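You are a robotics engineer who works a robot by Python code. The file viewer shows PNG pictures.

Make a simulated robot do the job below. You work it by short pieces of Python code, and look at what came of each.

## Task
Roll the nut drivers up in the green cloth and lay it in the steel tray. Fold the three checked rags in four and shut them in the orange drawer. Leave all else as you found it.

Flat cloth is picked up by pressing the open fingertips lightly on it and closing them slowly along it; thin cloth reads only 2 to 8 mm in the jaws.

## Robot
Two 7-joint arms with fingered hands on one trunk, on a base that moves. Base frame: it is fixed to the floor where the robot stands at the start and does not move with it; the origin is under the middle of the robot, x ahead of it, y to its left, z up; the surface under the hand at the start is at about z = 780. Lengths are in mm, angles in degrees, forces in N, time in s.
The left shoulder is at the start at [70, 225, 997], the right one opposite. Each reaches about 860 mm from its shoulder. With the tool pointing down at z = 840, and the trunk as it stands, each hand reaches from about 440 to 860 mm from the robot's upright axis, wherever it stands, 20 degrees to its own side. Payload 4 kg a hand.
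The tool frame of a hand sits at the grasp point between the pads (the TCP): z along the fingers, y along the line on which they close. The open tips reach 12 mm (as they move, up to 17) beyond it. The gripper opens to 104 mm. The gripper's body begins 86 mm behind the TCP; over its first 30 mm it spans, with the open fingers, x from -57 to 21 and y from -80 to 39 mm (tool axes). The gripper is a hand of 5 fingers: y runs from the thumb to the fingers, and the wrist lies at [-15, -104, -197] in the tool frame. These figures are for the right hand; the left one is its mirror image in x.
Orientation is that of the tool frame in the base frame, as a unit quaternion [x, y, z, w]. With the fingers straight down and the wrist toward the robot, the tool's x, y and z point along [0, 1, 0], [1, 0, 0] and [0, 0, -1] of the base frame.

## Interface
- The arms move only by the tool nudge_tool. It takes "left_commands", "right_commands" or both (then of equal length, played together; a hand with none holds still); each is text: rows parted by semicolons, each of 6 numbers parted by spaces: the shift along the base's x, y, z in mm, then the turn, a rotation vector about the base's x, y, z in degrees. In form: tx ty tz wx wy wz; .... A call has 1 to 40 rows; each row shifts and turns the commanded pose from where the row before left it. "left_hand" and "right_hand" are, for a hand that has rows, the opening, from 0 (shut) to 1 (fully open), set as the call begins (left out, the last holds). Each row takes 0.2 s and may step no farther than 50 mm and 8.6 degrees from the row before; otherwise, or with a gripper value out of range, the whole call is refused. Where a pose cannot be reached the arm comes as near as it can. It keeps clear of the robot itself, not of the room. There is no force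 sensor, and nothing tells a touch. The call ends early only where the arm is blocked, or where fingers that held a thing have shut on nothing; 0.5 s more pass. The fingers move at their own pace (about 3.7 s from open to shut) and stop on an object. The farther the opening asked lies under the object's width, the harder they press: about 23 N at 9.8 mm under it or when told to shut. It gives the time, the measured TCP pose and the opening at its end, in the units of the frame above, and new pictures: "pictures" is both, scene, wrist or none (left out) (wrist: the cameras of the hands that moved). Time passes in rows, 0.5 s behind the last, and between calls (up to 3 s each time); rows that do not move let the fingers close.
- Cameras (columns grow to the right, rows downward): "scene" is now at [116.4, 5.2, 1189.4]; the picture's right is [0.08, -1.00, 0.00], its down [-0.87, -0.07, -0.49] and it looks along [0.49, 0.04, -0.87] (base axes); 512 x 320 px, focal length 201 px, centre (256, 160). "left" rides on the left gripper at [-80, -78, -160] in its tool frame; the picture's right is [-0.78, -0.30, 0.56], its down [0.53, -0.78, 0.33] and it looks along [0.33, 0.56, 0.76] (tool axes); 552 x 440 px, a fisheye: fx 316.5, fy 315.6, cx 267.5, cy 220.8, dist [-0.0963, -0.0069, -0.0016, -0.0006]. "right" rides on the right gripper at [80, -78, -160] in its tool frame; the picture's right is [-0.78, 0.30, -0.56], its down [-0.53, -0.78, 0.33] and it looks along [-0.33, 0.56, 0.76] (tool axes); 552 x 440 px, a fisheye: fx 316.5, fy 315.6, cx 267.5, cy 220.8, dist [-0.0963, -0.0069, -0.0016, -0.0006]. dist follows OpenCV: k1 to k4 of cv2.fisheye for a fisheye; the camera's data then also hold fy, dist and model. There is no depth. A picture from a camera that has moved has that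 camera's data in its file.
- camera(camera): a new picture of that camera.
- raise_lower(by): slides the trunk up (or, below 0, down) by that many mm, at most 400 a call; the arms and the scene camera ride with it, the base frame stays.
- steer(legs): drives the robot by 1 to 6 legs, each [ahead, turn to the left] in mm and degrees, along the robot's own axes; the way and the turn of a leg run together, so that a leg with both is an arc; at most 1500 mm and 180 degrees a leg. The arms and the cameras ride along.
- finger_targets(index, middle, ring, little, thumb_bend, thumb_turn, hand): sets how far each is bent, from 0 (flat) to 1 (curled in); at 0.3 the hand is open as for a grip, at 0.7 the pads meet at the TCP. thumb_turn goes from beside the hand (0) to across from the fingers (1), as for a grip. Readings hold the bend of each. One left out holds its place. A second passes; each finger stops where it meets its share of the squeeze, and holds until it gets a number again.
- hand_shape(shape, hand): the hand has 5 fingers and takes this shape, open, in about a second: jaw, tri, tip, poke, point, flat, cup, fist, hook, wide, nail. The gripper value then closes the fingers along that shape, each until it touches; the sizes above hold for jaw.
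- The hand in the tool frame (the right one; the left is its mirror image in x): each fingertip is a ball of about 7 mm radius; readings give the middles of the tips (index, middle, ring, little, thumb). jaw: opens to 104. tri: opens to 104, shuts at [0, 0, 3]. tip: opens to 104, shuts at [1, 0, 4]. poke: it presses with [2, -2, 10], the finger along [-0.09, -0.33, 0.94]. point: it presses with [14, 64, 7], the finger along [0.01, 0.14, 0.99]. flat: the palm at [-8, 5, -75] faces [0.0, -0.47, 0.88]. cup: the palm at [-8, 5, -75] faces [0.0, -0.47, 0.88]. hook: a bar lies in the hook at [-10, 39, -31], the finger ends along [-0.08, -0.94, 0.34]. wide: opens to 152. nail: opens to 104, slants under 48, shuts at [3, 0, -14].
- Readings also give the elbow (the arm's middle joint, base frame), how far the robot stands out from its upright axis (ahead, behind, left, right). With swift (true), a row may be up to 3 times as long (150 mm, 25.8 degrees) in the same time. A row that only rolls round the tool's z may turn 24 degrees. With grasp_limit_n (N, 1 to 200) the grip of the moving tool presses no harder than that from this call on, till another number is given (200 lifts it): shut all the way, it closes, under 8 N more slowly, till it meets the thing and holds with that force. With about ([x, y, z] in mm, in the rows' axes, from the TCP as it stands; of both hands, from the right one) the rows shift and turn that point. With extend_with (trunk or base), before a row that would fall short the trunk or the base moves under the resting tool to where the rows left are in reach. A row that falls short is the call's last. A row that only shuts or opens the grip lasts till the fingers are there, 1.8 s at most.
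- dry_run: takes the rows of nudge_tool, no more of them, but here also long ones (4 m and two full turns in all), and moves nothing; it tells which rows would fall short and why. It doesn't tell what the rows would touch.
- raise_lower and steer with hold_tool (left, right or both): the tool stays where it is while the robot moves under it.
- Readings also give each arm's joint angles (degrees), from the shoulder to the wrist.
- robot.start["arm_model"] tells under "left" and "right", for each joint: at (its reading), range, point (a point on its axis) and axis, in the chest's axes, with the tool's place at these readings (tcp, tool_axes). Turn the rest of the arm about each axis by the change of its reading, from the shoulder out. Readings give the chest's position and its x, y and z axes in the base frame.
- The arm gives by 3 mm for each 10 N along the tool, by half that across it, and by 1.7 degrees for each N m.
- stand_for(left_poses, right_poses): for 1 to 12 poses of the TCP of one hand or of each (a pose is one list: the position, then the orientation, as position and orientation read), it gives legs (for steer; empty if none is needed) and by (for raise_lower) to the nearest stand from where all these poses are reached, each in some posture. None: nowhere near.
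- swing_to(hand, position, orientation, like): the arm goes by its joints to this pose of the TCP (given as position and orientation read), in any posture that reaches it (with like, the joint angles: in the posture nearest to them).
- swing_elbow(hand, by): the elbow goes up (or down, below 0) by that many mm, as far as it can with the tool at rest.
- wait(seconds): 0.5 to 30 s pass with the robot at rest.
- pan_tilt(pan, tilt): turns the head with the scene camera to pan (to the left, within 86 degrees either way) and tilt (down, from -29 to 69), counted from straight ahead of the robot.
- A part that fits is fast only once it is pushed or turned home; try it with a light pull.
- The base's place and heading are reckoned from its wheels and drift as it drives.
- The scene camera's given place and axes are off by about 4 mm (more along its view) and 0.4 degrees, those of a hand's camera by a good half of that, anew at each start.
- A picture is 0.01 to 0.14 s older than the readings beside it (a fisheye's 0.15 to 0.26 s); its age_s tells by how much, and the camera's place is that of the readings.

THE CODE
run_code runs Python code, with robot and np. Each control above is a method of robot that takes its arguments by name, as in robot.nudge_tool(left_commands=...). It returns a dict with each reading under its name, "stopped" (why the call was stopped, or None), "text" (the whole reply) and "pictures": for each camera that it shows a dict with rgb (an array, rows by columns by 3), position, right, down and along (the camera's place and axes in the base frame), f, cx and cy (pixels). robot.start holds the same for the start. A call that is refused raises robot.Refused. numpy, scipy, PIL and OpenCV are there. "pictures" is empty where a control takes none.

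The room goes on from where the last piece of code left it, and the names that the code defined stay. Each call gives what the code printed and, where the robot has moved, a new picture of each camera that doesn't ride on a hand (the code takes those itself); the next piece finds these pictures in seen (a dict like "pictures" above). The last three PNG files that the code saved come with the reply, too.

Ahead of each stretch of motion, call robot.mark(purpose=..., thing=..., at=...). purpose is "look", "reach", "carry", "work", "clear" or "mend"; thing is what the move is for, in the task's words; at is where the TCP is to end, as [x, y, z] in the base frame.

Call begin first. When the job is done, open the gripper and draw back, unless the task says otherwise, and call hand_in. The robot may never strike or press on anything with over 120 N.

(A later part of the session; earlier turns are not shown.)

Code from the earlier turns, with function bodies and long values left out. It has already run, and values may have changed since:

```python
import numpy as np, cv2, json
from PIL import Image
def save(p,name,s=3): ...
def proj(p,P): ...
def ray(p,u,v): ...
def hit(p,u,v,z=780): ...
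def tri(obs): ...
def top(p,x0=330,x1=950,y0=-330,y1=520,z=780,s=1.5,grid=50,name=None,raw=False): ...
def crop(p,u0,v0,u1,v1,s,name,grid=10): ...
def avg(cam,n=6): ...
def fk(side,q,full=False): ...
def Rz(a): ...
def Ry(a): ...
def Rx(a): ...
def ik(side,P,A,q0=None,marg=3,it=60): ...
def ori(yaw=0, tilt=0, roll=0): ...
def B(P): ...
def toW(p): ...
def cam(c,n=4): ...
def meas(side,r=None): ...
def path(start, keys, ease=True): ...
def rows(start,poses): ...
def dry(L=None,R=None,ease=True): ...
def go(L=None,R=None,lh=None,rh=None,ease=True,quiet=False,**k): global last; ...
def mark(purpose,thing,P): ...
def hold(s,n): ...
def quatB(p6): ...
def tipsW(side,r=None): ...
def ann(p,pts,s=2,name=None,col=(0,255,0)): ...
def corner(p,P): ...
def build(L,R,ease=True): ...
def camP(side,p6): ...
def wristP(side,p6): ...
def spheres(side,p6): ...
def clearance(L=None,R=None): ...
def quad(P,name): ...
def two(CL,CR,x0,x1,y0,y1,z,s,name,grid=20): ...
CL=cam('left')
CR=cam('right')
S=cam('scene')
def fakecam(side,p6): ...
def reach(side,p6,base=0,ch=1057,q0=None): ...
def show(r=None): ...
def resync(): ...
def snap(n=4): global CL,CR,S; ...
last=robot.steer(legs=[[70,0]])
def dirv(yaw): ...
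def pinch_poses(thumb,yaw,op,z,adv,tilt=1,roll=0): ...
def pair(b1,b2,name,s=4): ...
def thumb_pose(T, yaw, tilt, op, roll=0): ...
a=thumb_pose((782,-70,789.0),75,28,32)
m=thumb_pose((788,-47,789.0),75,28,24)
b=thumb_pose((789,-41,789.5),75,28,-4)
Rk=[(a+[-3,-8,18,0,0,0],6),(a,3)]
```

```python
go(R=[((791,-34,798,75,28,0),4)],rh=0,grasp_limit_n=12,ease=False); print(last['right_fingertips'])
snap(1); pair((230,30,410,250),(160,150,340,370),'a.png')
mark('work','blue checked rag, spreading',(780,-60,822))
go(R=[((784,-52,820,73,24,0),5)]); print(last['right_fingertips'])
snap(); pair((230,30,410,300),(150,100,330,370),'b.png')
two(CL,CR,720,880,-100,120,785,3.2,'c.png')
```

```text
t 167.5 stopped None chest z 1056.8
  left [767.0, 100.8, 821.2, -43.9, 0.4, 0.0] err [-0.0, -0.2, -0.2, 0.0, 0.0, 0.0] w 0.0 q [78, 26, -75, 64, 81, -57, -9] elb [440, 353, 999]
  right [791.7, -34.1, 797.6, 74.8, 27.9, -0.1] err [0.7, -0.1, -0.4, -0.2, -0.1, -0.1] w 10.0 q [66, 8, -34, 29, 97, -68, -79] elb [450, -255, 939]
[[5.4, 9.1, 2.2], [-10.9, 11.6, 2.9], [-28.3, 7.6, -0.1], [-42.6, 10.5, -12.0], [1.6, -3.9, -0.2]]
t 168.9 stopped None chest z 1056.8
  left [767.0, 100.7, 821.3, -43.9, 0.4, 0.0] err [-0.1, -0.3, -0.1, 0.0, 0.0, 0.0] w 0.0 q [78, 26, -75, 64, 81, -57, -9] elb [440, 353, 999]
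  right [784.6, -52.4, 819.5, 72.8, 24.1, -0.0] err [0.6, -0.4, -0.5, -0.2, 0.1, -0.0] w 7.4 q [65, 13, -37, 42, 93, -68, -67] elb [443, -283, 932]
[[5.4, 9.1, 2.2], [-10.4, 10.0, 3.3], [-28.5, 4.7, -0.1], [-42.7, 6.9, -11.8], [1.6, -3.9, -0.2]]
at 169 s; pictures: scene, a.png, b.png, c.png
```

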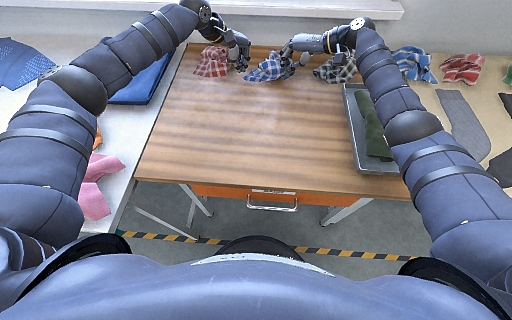

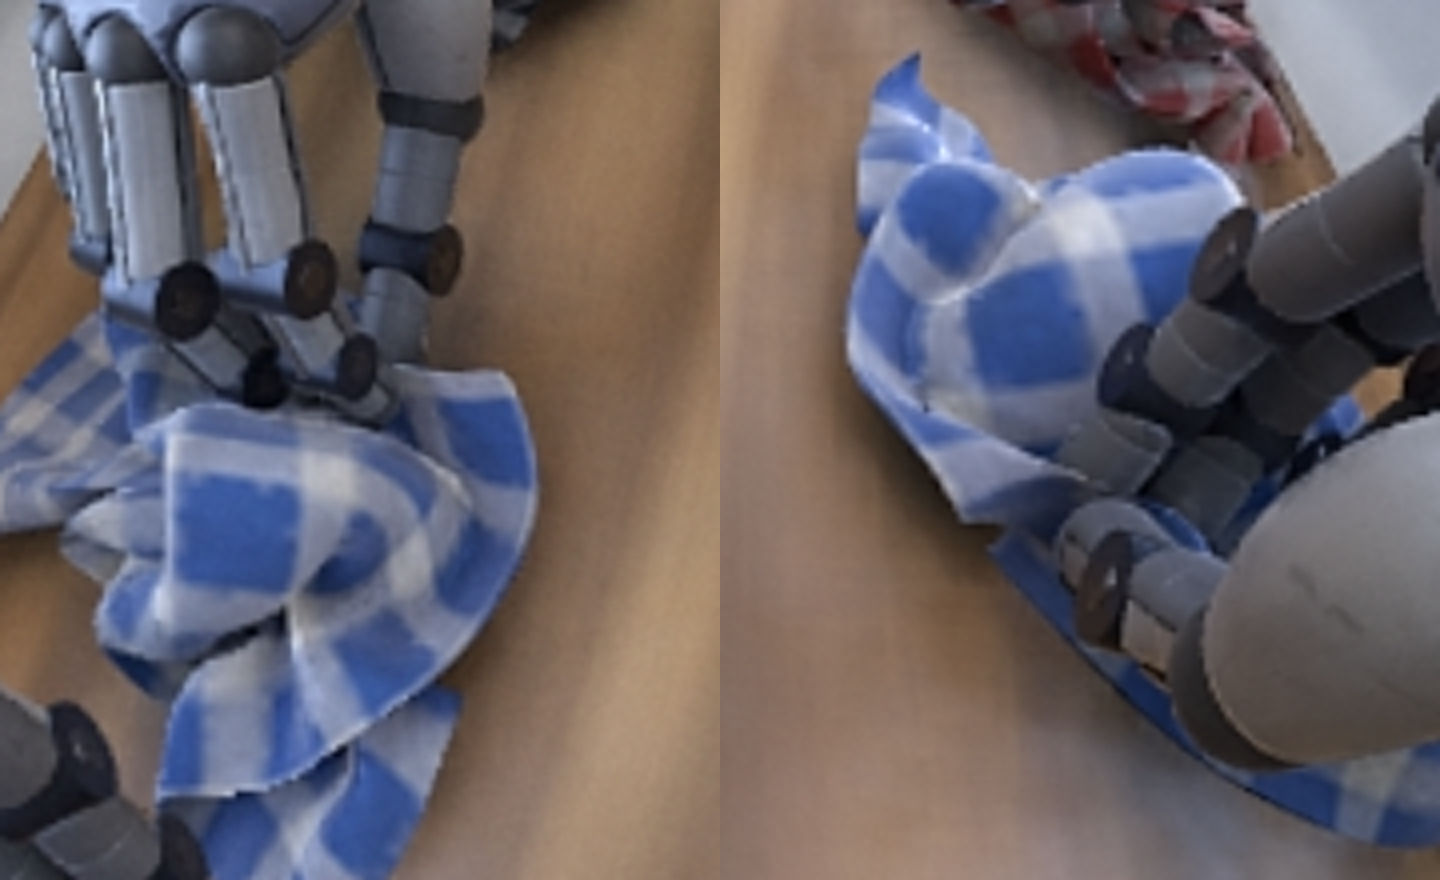

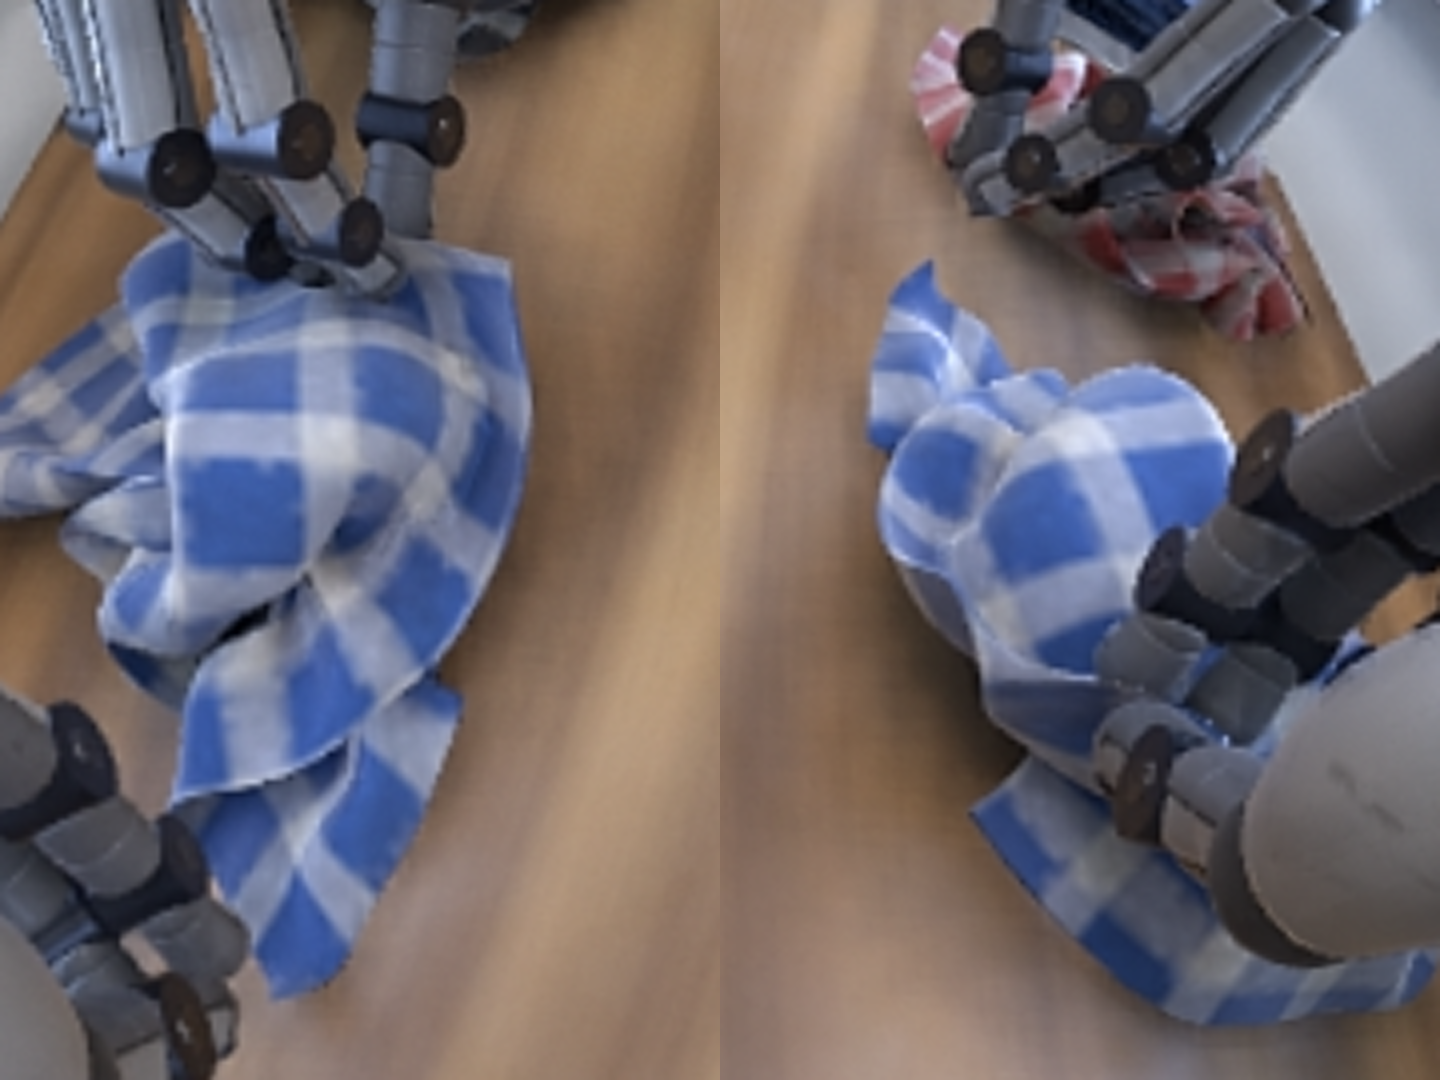

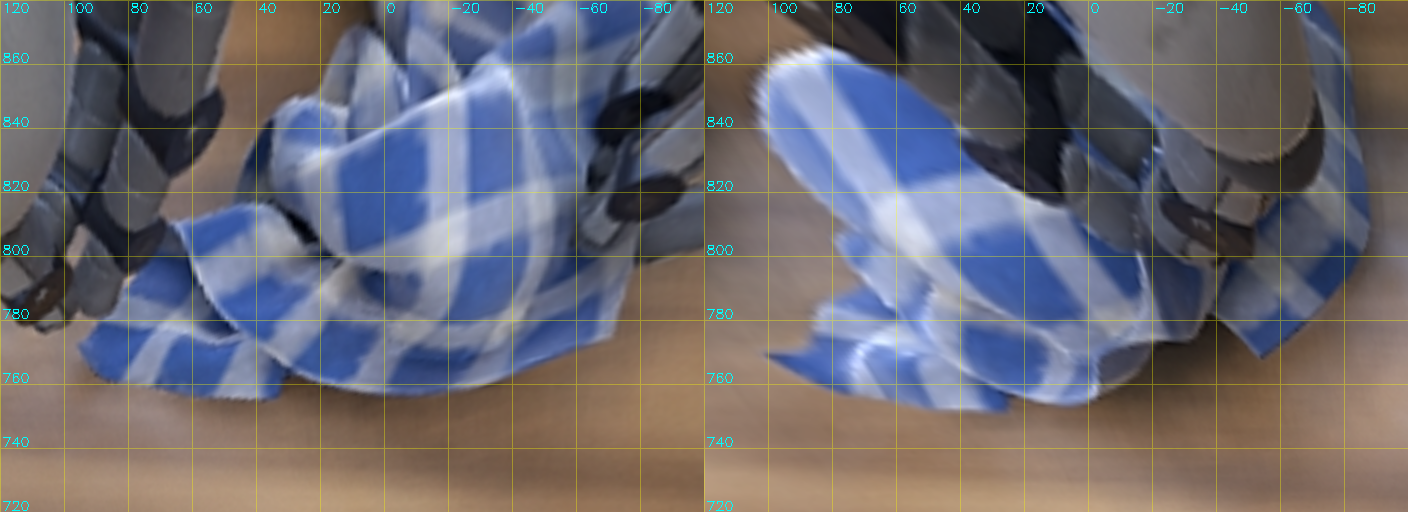

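```python
mark('work','blue checked rag, lifting it to hang',(640,-50,1100))
Rk=[((755,-52,900,68,24,0),5),((650,-50,1100,50,26,0),13)]
Lk=[((740,130,850,-35,0,-10),5),((630,150,900,0,0,-60),13)]
print(clearance(Lk,Rk)); dry(Lk,Rk)
print(reach('left',(630,20,890,0,0,-65),70),reach('left',(630,20,890,-40,0,-65),70),reach('left',(630,20,890,40,0,-65),70),reach('right',(650,-50,1100,50,26,0),70))
```

```text
[85, 94, 105, 116, 126, 134, 144, 156, 169, 184, 198, 211, 224, 236, 247, 256, 264, 269]
{'left': array([11.7,  5.9]), 'right': array([21.4,  1.7])}
every row is in reach
left fingertips at the last pose, as now bent (base frame): [[582.0, 293.0, 904.0], [577.0, 302.0, 889.0], [575.0, 313.0, 876.0], [573.0, 330.0, 869.0], [572.0, 295.0, 899.0]]
right fingertips at the last pose, as now bent (base frame): [[642.0, 121.0, 1101.0], [657.0, 114.0, 1100.0], [670.0, 101.0, 1102.0], [682.0, 91.0, 1113.0], [640.0, 106.0, 1098.0]]
(np.float64(0.1), [54.0, 46.0, -62.0, 110.0, 55.0, -29.0, 87.0], [340.0, 451.0, 922.0]) (np.float64(0.0), [60.0, 31.0, -56.0, 73.0, 123.0, -64.0, 5.0], [400.0, 379.0, 923.0]) (np.float64(0.0), [39.0, 27.0, -54.0, 125.0, -6.0, -77.0, 129.0], [337.0, 360.0, 829.0]) (np.float64(0.2), [78.0, 30.0, -38.0, 100.0, 73.0, -74.0, 9.0], [428.0, -381.0, 1010.0])
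at 169 s; pictures: scene
```

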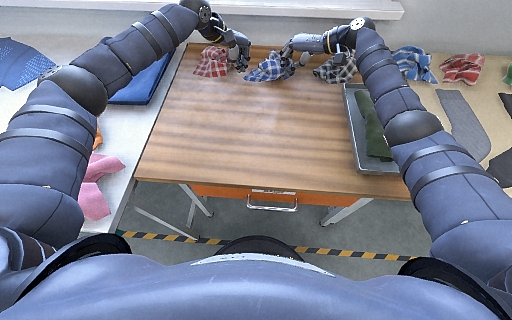

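```python
go(L=Lk,R=Rk,lh=45); last=robot.wait(seconds=1); snap()
ann(CL,[],name='a.png'); ann(CR,[],name='b.png'); crop(S,170,0,400,170,6,'c.png');
```

```text
t 172.9 stopped None chest z 1057.7
  left [629.6, 150.4, 900.2, -0.2, 0.1, -60.0] err [-0.4, 0.4, 0.2, -0.2, 0.1, -0.0] w 43.3 q [55, 64, -60, 109, 93, -28, 52] elb [277, 515, 975]
  right [650.2, -49.4, 1099.8, 50.1, 26.2, -0.3] err [0.2, 0.6, -0.2, 0.1, 0.2, -0.3] w 7.4 q [78, 31, -39, 101, 74, -73, 9] elb [429, -383, 1012]
at 177 s; pictures: scene, a.png, b.png, c.png
```

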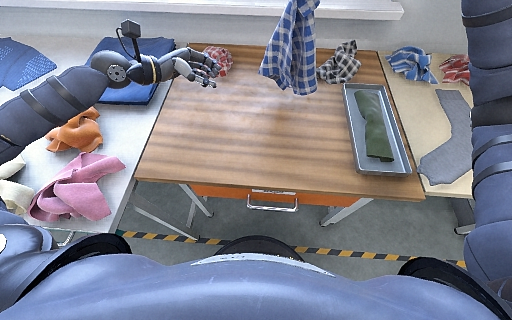

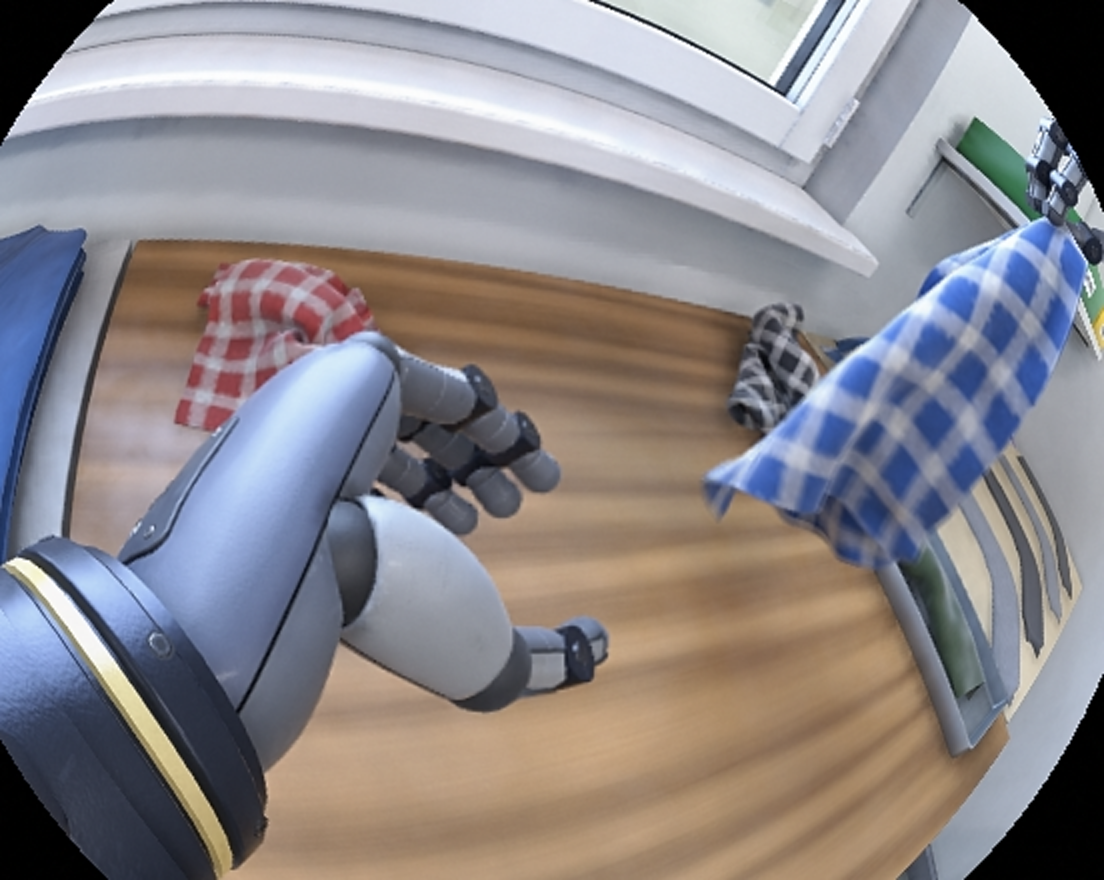

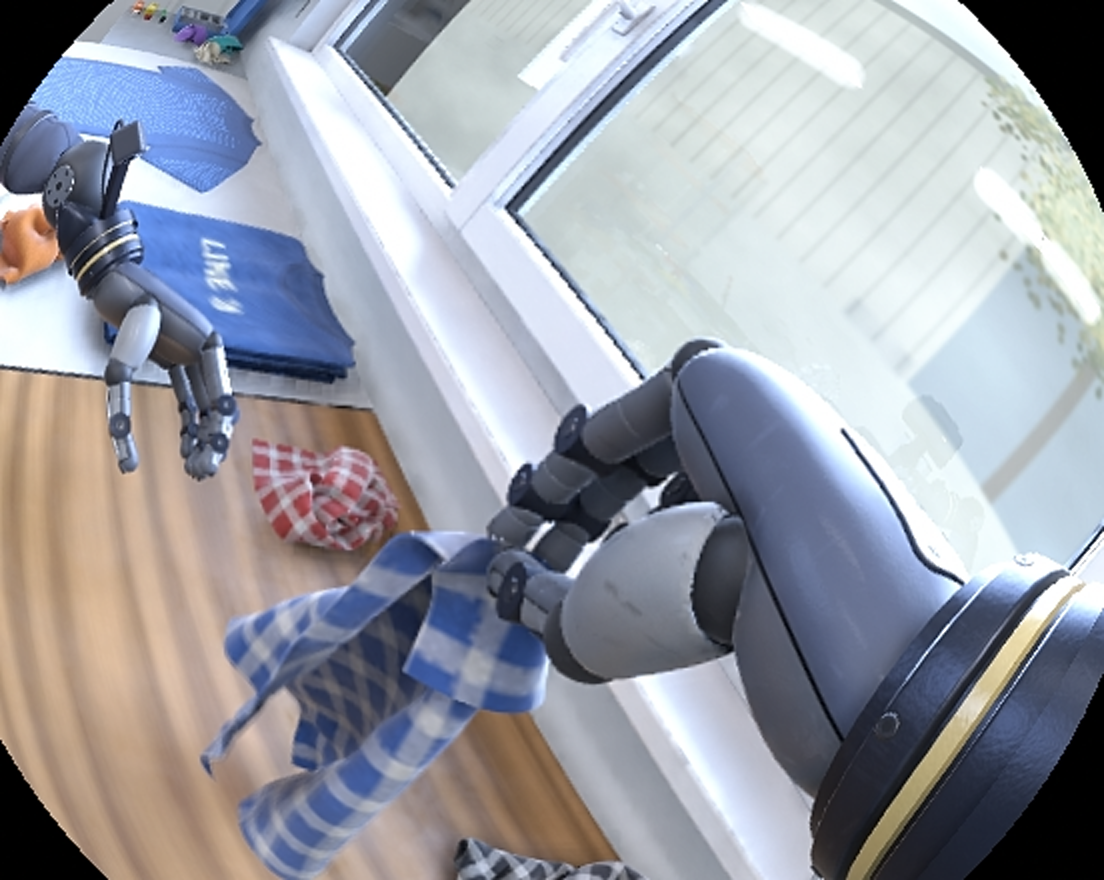

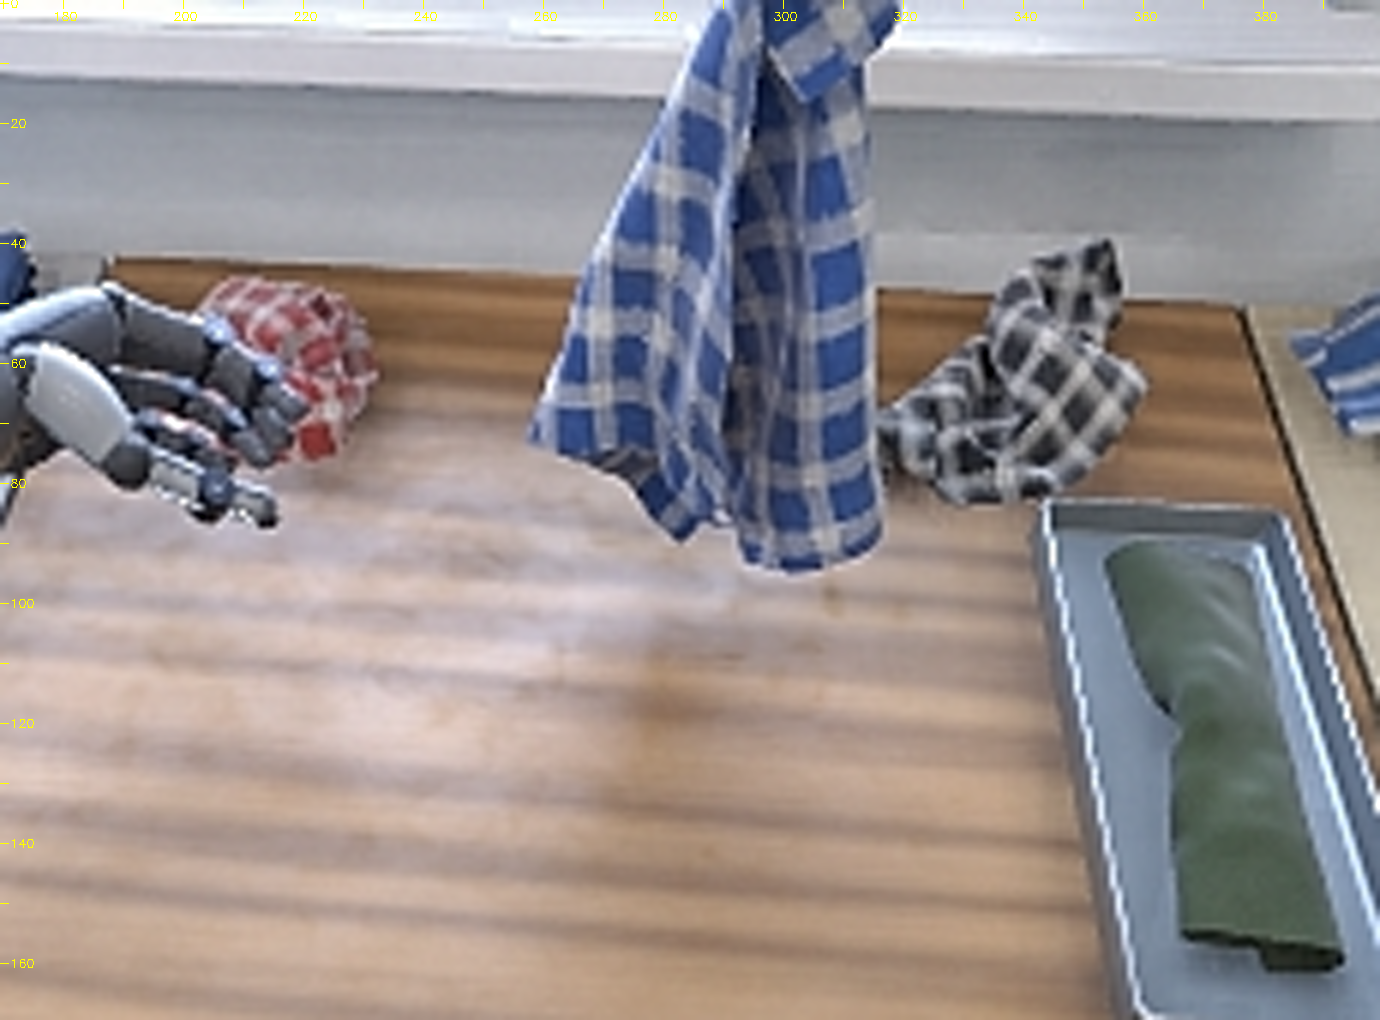

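```python
crop(CR,80,250,290,440,5,'a.png'); crop(CL,335,90,552,300,5,'b.png'); crop(S,250,0,330,100,10,'c.png');
```

```text
at 177 s; pictures: a.png, b.png, c.png
```

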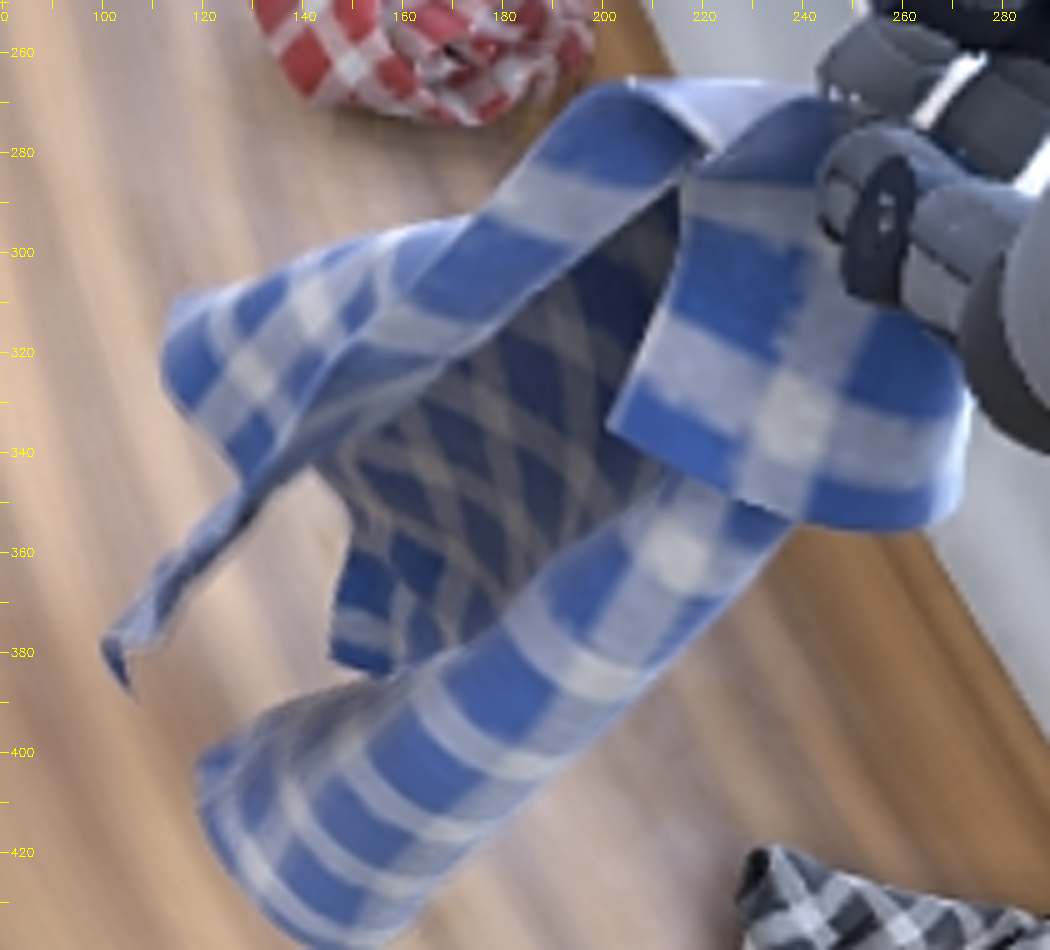

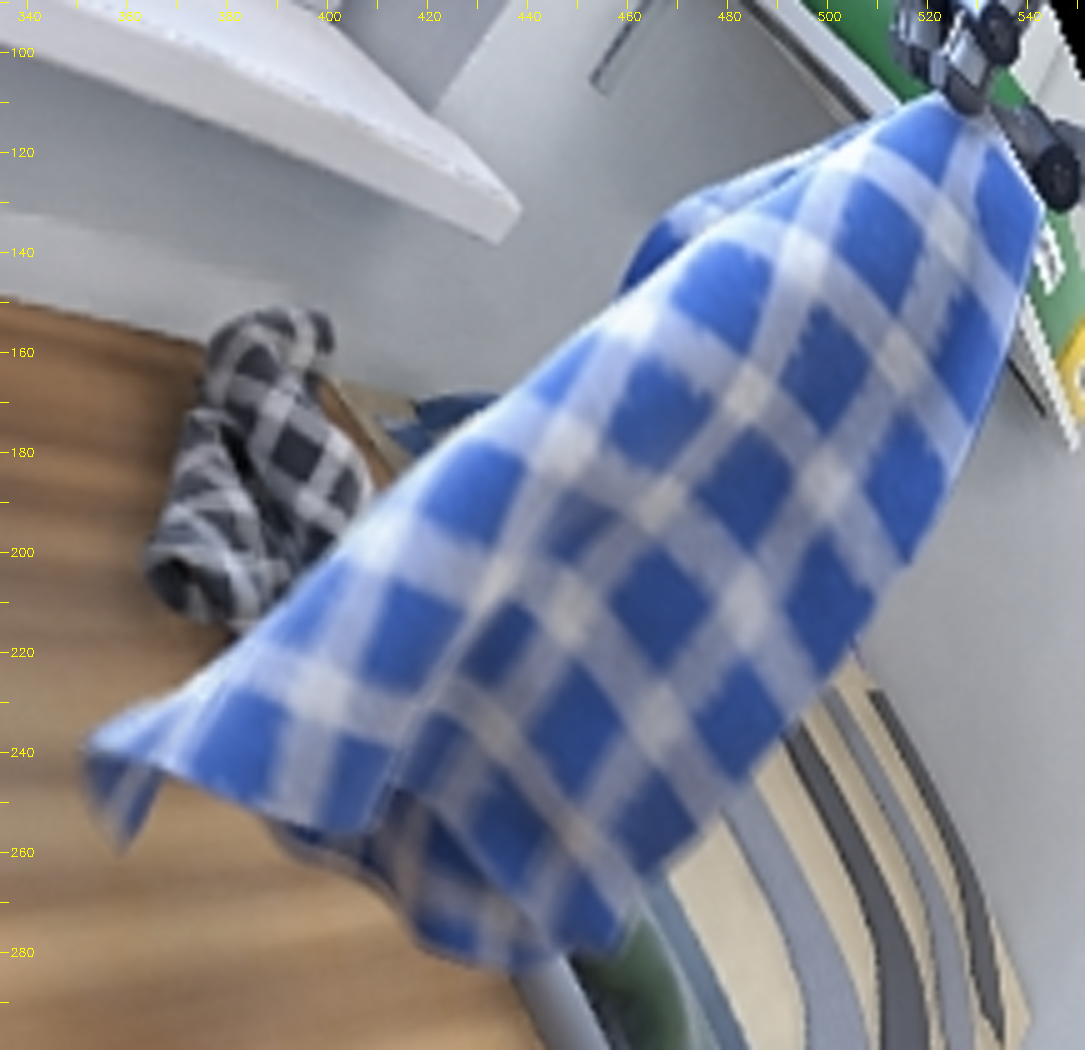

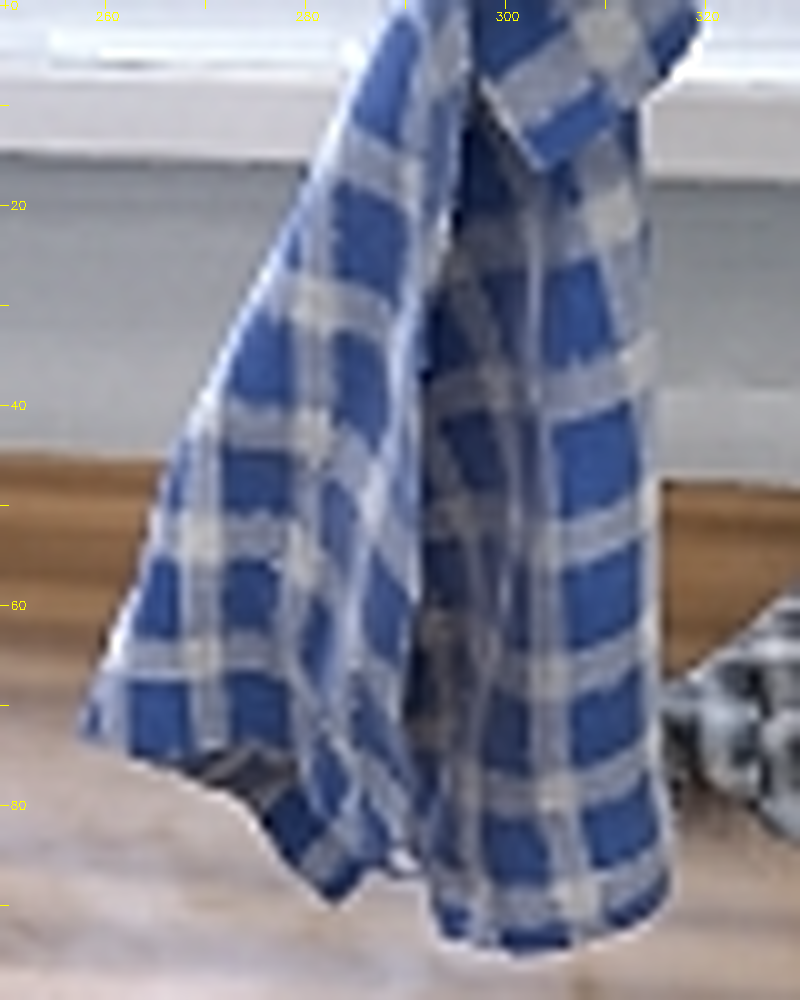

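```python
print('C1 tip',tri([(CR,106,387),(CL,458,279.5),(S,290,87)]),tri([(CR,106,387),(CL,458,279.5)]))
print('C4',tri([(CR,146,381),(CL,358.5,260),(S,283,89.5)]))
print('C2',tri([(CR,202,335),(S,303.5,16.5)]))
print('left lobe',tri([(CR,113,313),(CL,352,240),(S,257.5,72.5)]))
# points along the edge above C1, by the left view's outline and the nearest point on the right view's outline
def match(pa,ua,pb,poly):
    best=None
    poly=np.array(poly,float)
    for i in range(len(poly)-1):
        for t in np.linspace(0,1,30):
            q=poly[i]*(1-t)+poly[i+1]*t; X,res=tri([(pa,*ua),(pb,*q)])
            if best is None or res[0]<best[1]: best=(X,res[0],q)
    return best
edge=[(106,387),(100,378),(112,364),(128,346),(143,342),(168,323),(195,301),(218,281)]
for ua in [(460,272),(462,264),(474,255),(484,245),(497,227),(509,210),(523,187)]: print(ua,match(CL,ua,CR,edge))
for ua in [(445,280),(447,265),(436,252),(450,262),(465,236)]: print('in',ua,match(CL,ua,CR,[(100,378),(112,364),(128,346),(140,333),(152,318),(170,296)]))
print('sill',tri([(CL,438,132),(fakecam('right',(699.3,-.2,835,-8.3,.1,-.2)),1008/2,413/2)]))
```

```text
C1 tip (array([591.3, -51.6, 908.9]), array([5.1, 3.2, 6.3])) (array([591.8, -56.8, 909.3]), array([1.6, 1.6]))
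C4 (array([689.8, -40.8, 808.4]), array([4. , 0.8, 3.5]))
C2 (array([ 636. ,  -54.6, 1040.3]), array([2.5, 2.5]))
left lobe (array([660.8,  41. , 881.6]), array([14.3,  9.2,  6.7]))
(460, 272) (array([596.3, -41.1, 923.1]), np.float64(0.1), array([107.86206897, 368.82758621]))
(462, 264) (array([600.7, -38.6, 930.4]), np.float64(0.2), array([112., 364.]))
(474, 255) (array([599.5, -39.4, 947. ]), np.float64(0.2), array([115.31034483, 360.27586207]))
(484, 245) (array([600.2, -38.9, 962.4]), np.float64(0.1), array([120.27586207, 354.68965517]))
(497, 227) (array([603.6, -38.3, 984.9]), np.float64(0.0), array([130.5862069 , 345.31034483]))
(509, 210) (array([ 606.9,  -42.7, 1005. ]), np.float64(0.2), array([143.86206897, 341.34482759]))
(523, 187) (array([ 611.1,  -43.1, 1032.7]), np.float64(0.1), array([162.82758621, 326.93103448]))
in (445, 280) (array([599.6, -39.2, 903.8]), np.float64(0.1), array([105.79310345, 371.24137931]))
in (447, 265) (array([609.9, -32.7, 917.3]), np.float64(0.1), array([114.75862069, 360.89655172]))
in (436, 252) (array([625.8, -23.1, 917.9]), np.float64(0.2), array([124.13793103, 350.34482759]))
in (450, 262) (array([610. , -32.7, 921.9]), np.float64(0.1), array([115.86206897, 359.65517241]))
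in (465, 236) (array([618.4, -27.8, 952.9]), np.float64(0.0), array([129.65517241, 344.20689655]))
sill (array([ 920.9, -378.5,  930.7]), array([0.8, 0.8]))
at 177 s; pictures: none, as the robot has not moved
```

```python
mark('reach','blue checked rag, hanging corner',(655,-25,930))
Rk=[((665,-60,1100,-25,22,0),16)]
Lk=[((605,70,965,33,0,-62),16)]
print(clearance(Lk,Rk)); dry(Lk,Rk+[])
print(reach('left',(665,-18,930,33,0,-62),70))
```

```text
[266, 262, 258, 253, 245, 220, 195, 170, 148, 129, 114, 103, 97, 94, 94, 94]
{'left': array([8.6, 2.7]), 'right': array([1.5, 6.1])}
every row is in reach
left fingertips at the last pose, as now bent (base frame): [[595.0, 231.0, 968.0], [589.0, 237.0, 953.0], [582.0, 245.0, 940.0], [569.0, 259.0, 933.0], [552.0, 191.0, 964.0]]
right fingertips at the last pose, as now bent (base frame): [[671.0, 107.0, 1101.0], [668.0, 90.0, 1101.0], [659.0, 75.0, 1101.0], [653.0, 60.0, 1113.0], [656.0, 105.0, 1098.0]]
(np.float64(0.1), [54.0, 25.0, -59.0, 116.0, 9.0, -75.0, 127.0], [394.0, 350.0, 887.0])
at 177 s; pictures: scene
```

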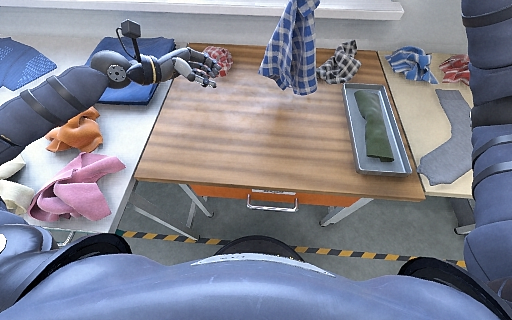

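```python
go(L=Lk,R=Rk,lh=45); last=robot.wait(seconds=1); snap()
ann(CL,[],name='a.png'); ann(CR,[],name='b.png'); crop(S,200,0,360,120,8,'c.png');
```

```text
t 180.9 stopped None chest z 1056.5
  left [605.2, 70.3, 964.1, 32.6, 0.0, -61.9] err [0.2, 0.3, -0.9, -0.4, 0.0, 0.1] w 43.3 q [55, 44, -55, 134, 20, -76, 130] elb [350, 446, 926]
  right [664.7, -59.3, 1099.5, -24.9, 22.3, -0.0] err [-0.3, 0.7, -0.5, 0.1, 0.3, -0.0] w 7.4 q [105, 15, -74, 95, 43, -115, 84] elb [454, -291, 1144]
at 182 s; pictures: scene, a.png, b.png, c.png
```

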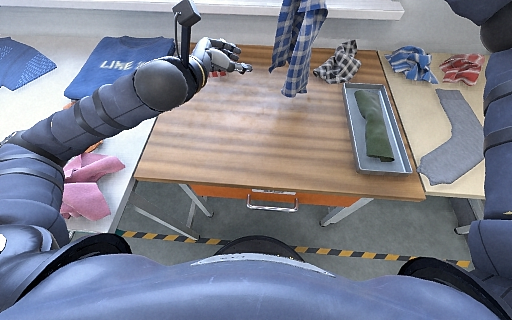

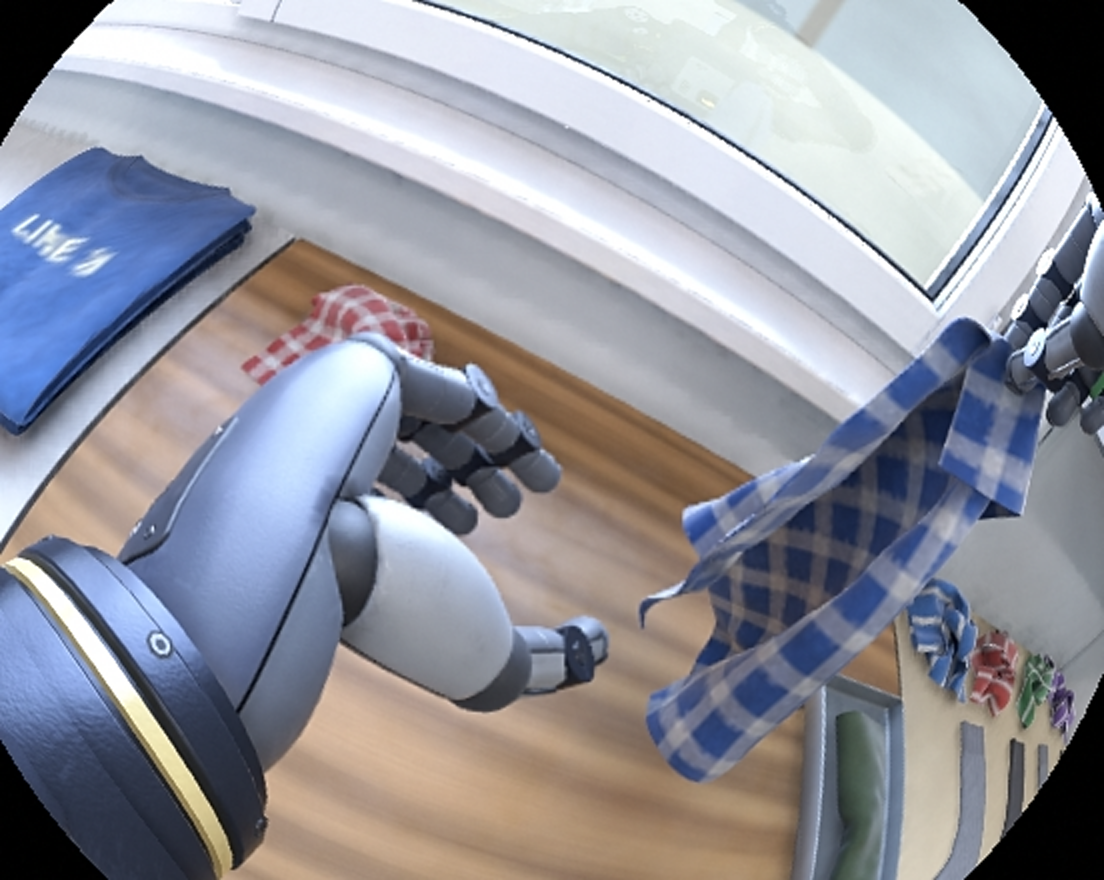

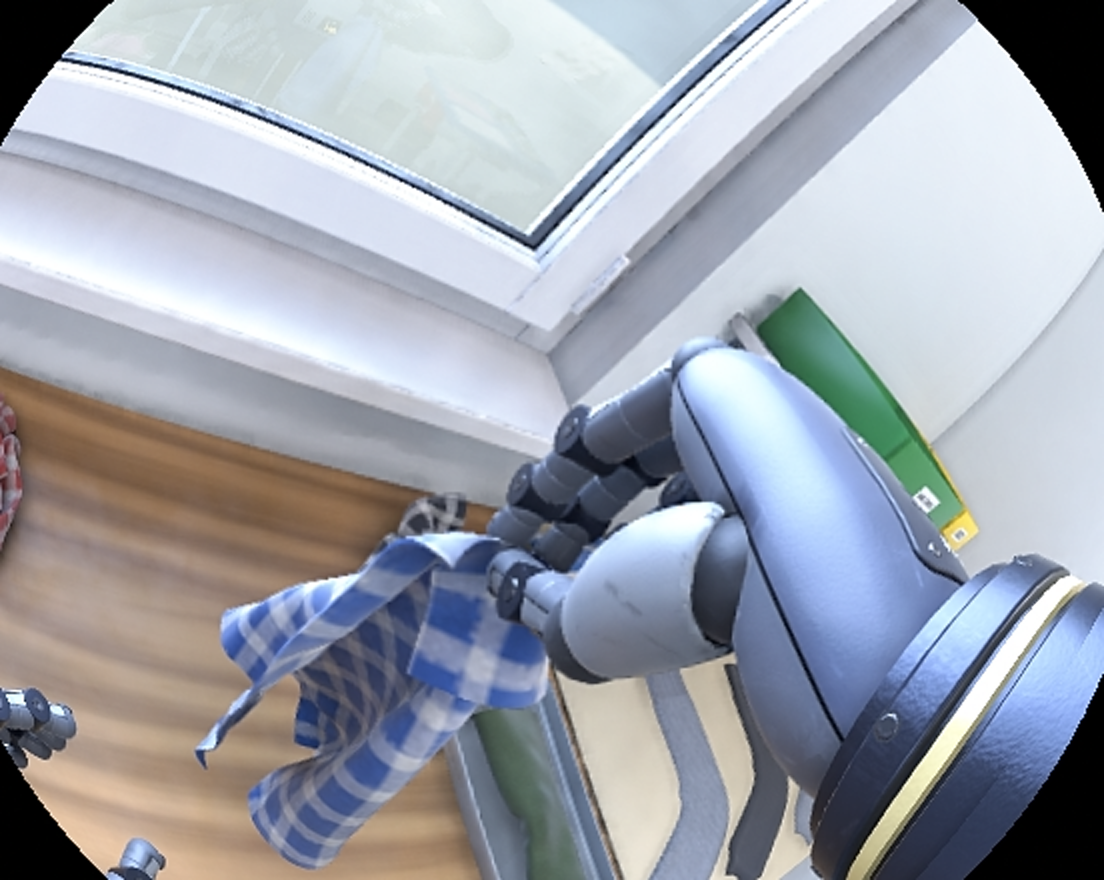

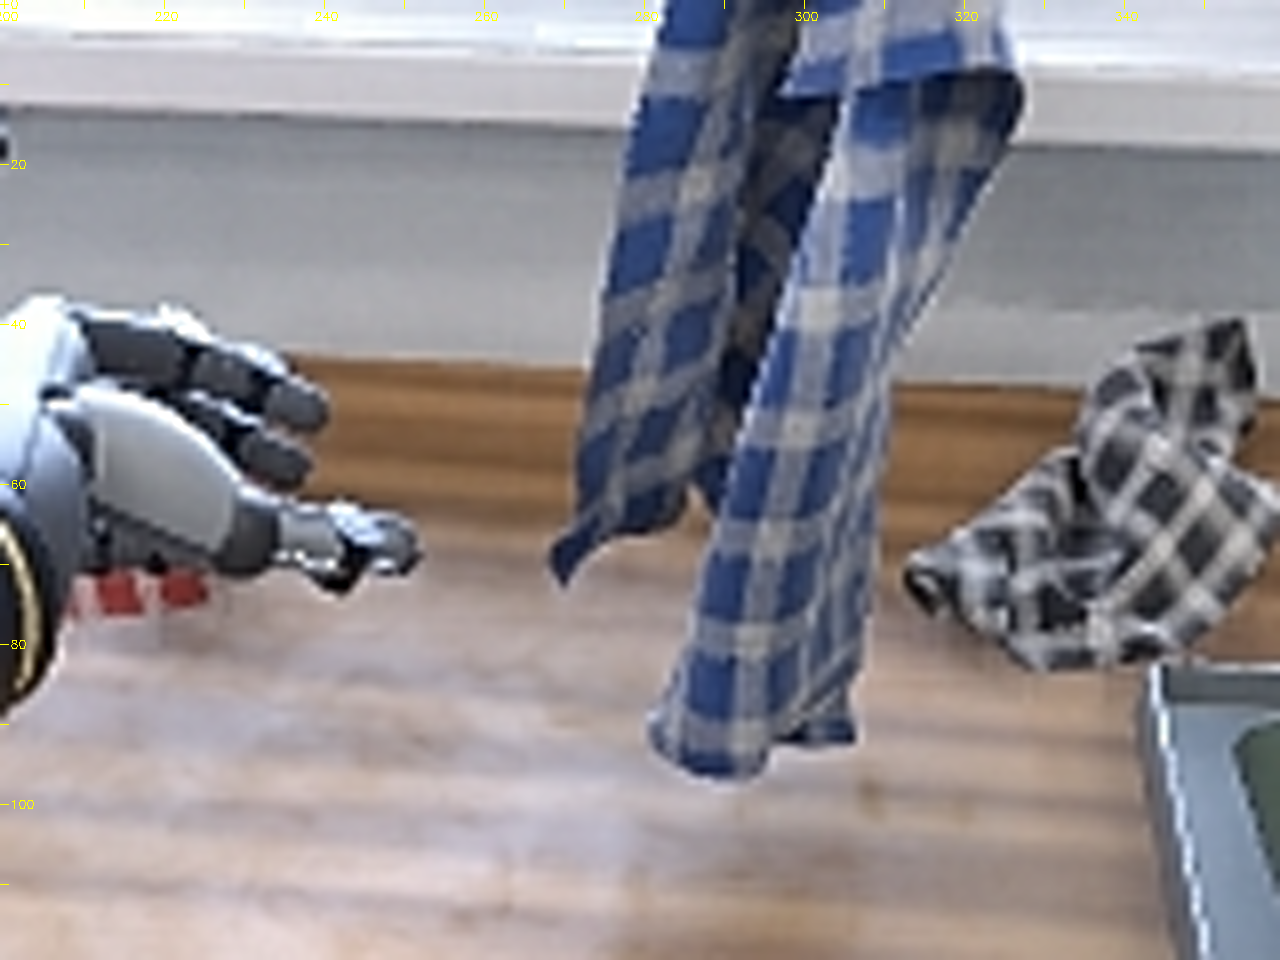

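```python
print(tri([(CL,322,314),(CR,102.5,384.5),(S,270,72.5)]),tri([(CL,322,314),(CR,102.5,384.5)]))
print(tri([(CL,320,302.5),(CR,98,376),(S,268.3,68)]))
eL=[(320,302),(343,291),(350,280),(375,268),(410,247),(440,219),(478,184)]
eR=[(98,376),(112,356),(125,345),(140,339),(165,326),(195,302),(218,284)]
for us in [(271.3,60),(272,52),(274,40),(277,25),(280,10)]: print(us,match(S,us,CL,eL)[:2],match(S,us,CR,eR)[:2])
Image.fromarray(np.hstack([crop(CL,305,230,405,330,7,None),crop(CR,85,300,185,400,7,None)])).save('a.png')
```

```text
(array([631.2,   5.8, 914.8]), array([1.7, 0.6, 1.2])) (array([629.9,   7.1, 919.1]), array([0., 0.]))
(array([638.7,  11.1, 920.5]), array([0.7, 0.5, 0.3]))
(271.3, 60) (array([641.3,   4.7, 940.8]), np.float64(0.1)) (array([646.5,   4.9, 937.2]), np.float64(0.1))
(272, 52) (array([644.5,   4.5, 959. ]), np.float64(0.1)) (array([648.1,   4.5, 956.8]), np.float64(0.0))
(274, 40) (array([637.5,   2. , 991.3]), np.float64(0.1)) (array([650. ,   1.9, 984.2]), np.float64(0.0))
(277, 25) (array([ 635.3,   -1.7, 1023.2]), np.float64(0.2)) (array([ 648.1,   -1.8, 1016.9]), np.float64(0.1))
(280, 10) (array([ 638.6,   -5.2, 1049.3]), np.float64(0.0)) (array([ 645.5,   -5.3, 1046.1]), np.float64(0.1))
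at 182 s; pictures: a.png
```

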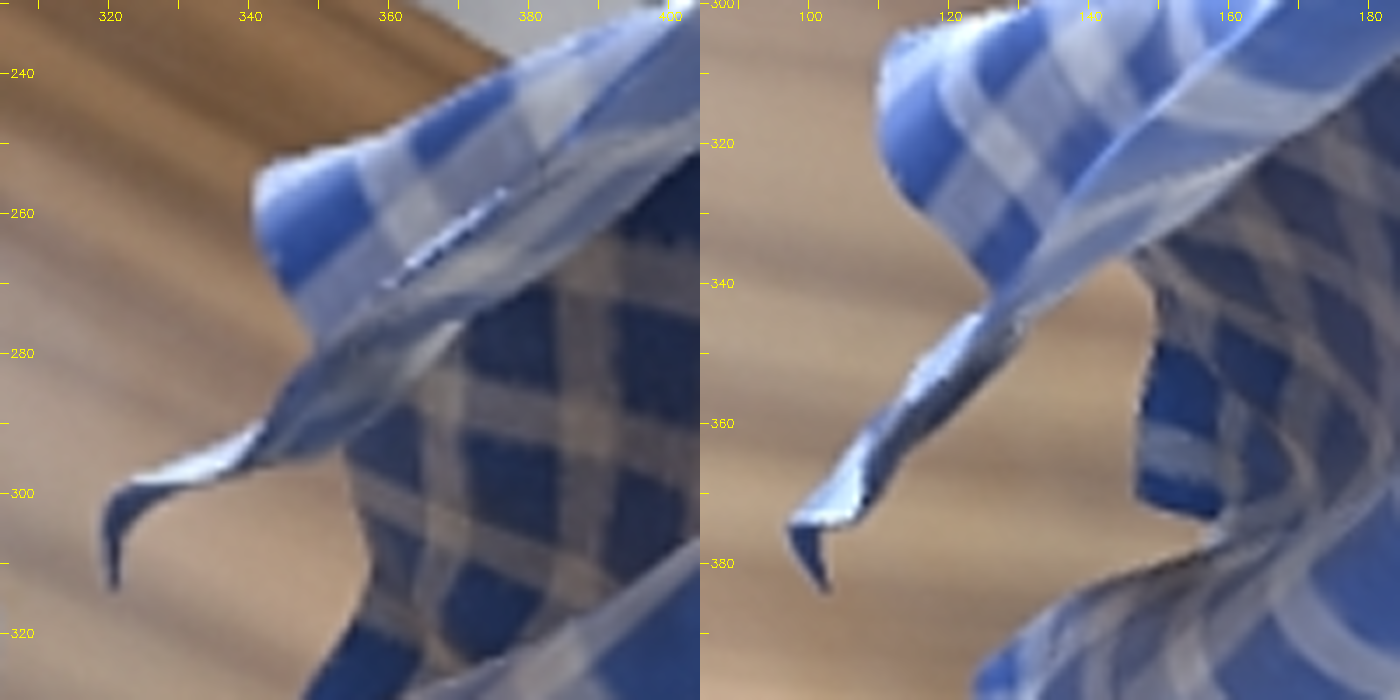

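```python
mark('reach','blue checked rag, hanging corner',(654,-4,937))
Lk=[((630,28,950,36,0,-62),5),((654,-4,937,37,0,-62),5)]
print(clearance(Lk,None)); dry(Lk)
go(L=Lk,lh=36); snap(2)
Image.fromarray(np.hstack([crop(CL,200,170,380,370,4,None,0),crop(CR,0,240,180,440,4,None,0)])).save('a.png')
```

```text
[92, 91, 89, 87, 84, 80, 77, 74, 73, 69]
{'left': array([11.8,  0.7])}
every row is in reach
left fingertips at the last pose, as now bent (base frame): [[659.0, 173.0, 940.0], [653.0, 178.0, 925.0], [645.0, 186.0, 912.0], [632.0, 199.0, 905.0], [619.0, 130.0, 936.0]]
t 184.4 stopped None chest z 1057.6
  left [654.2, -4.2, 936.4, 36.9, -0.1, -61.8] err [0.2, -0.2, -0.6, -0.1, -0.1, 0.2] w 37.4 q [57, 27, -62, 120, 8, -81, 132] elb [400, 359, 901]
  right [664.9, -59.5, 1099.4, -24.8, 22.4, -0.1] err [-0.1, 0.5, -0.6, 0.2, 0.4, -0.1] w 7.4 q [104, 15, -74, 95, 43, -115, 84] elb [454, -291, 1144]
at 184 s; pictures: scene, a.png
```

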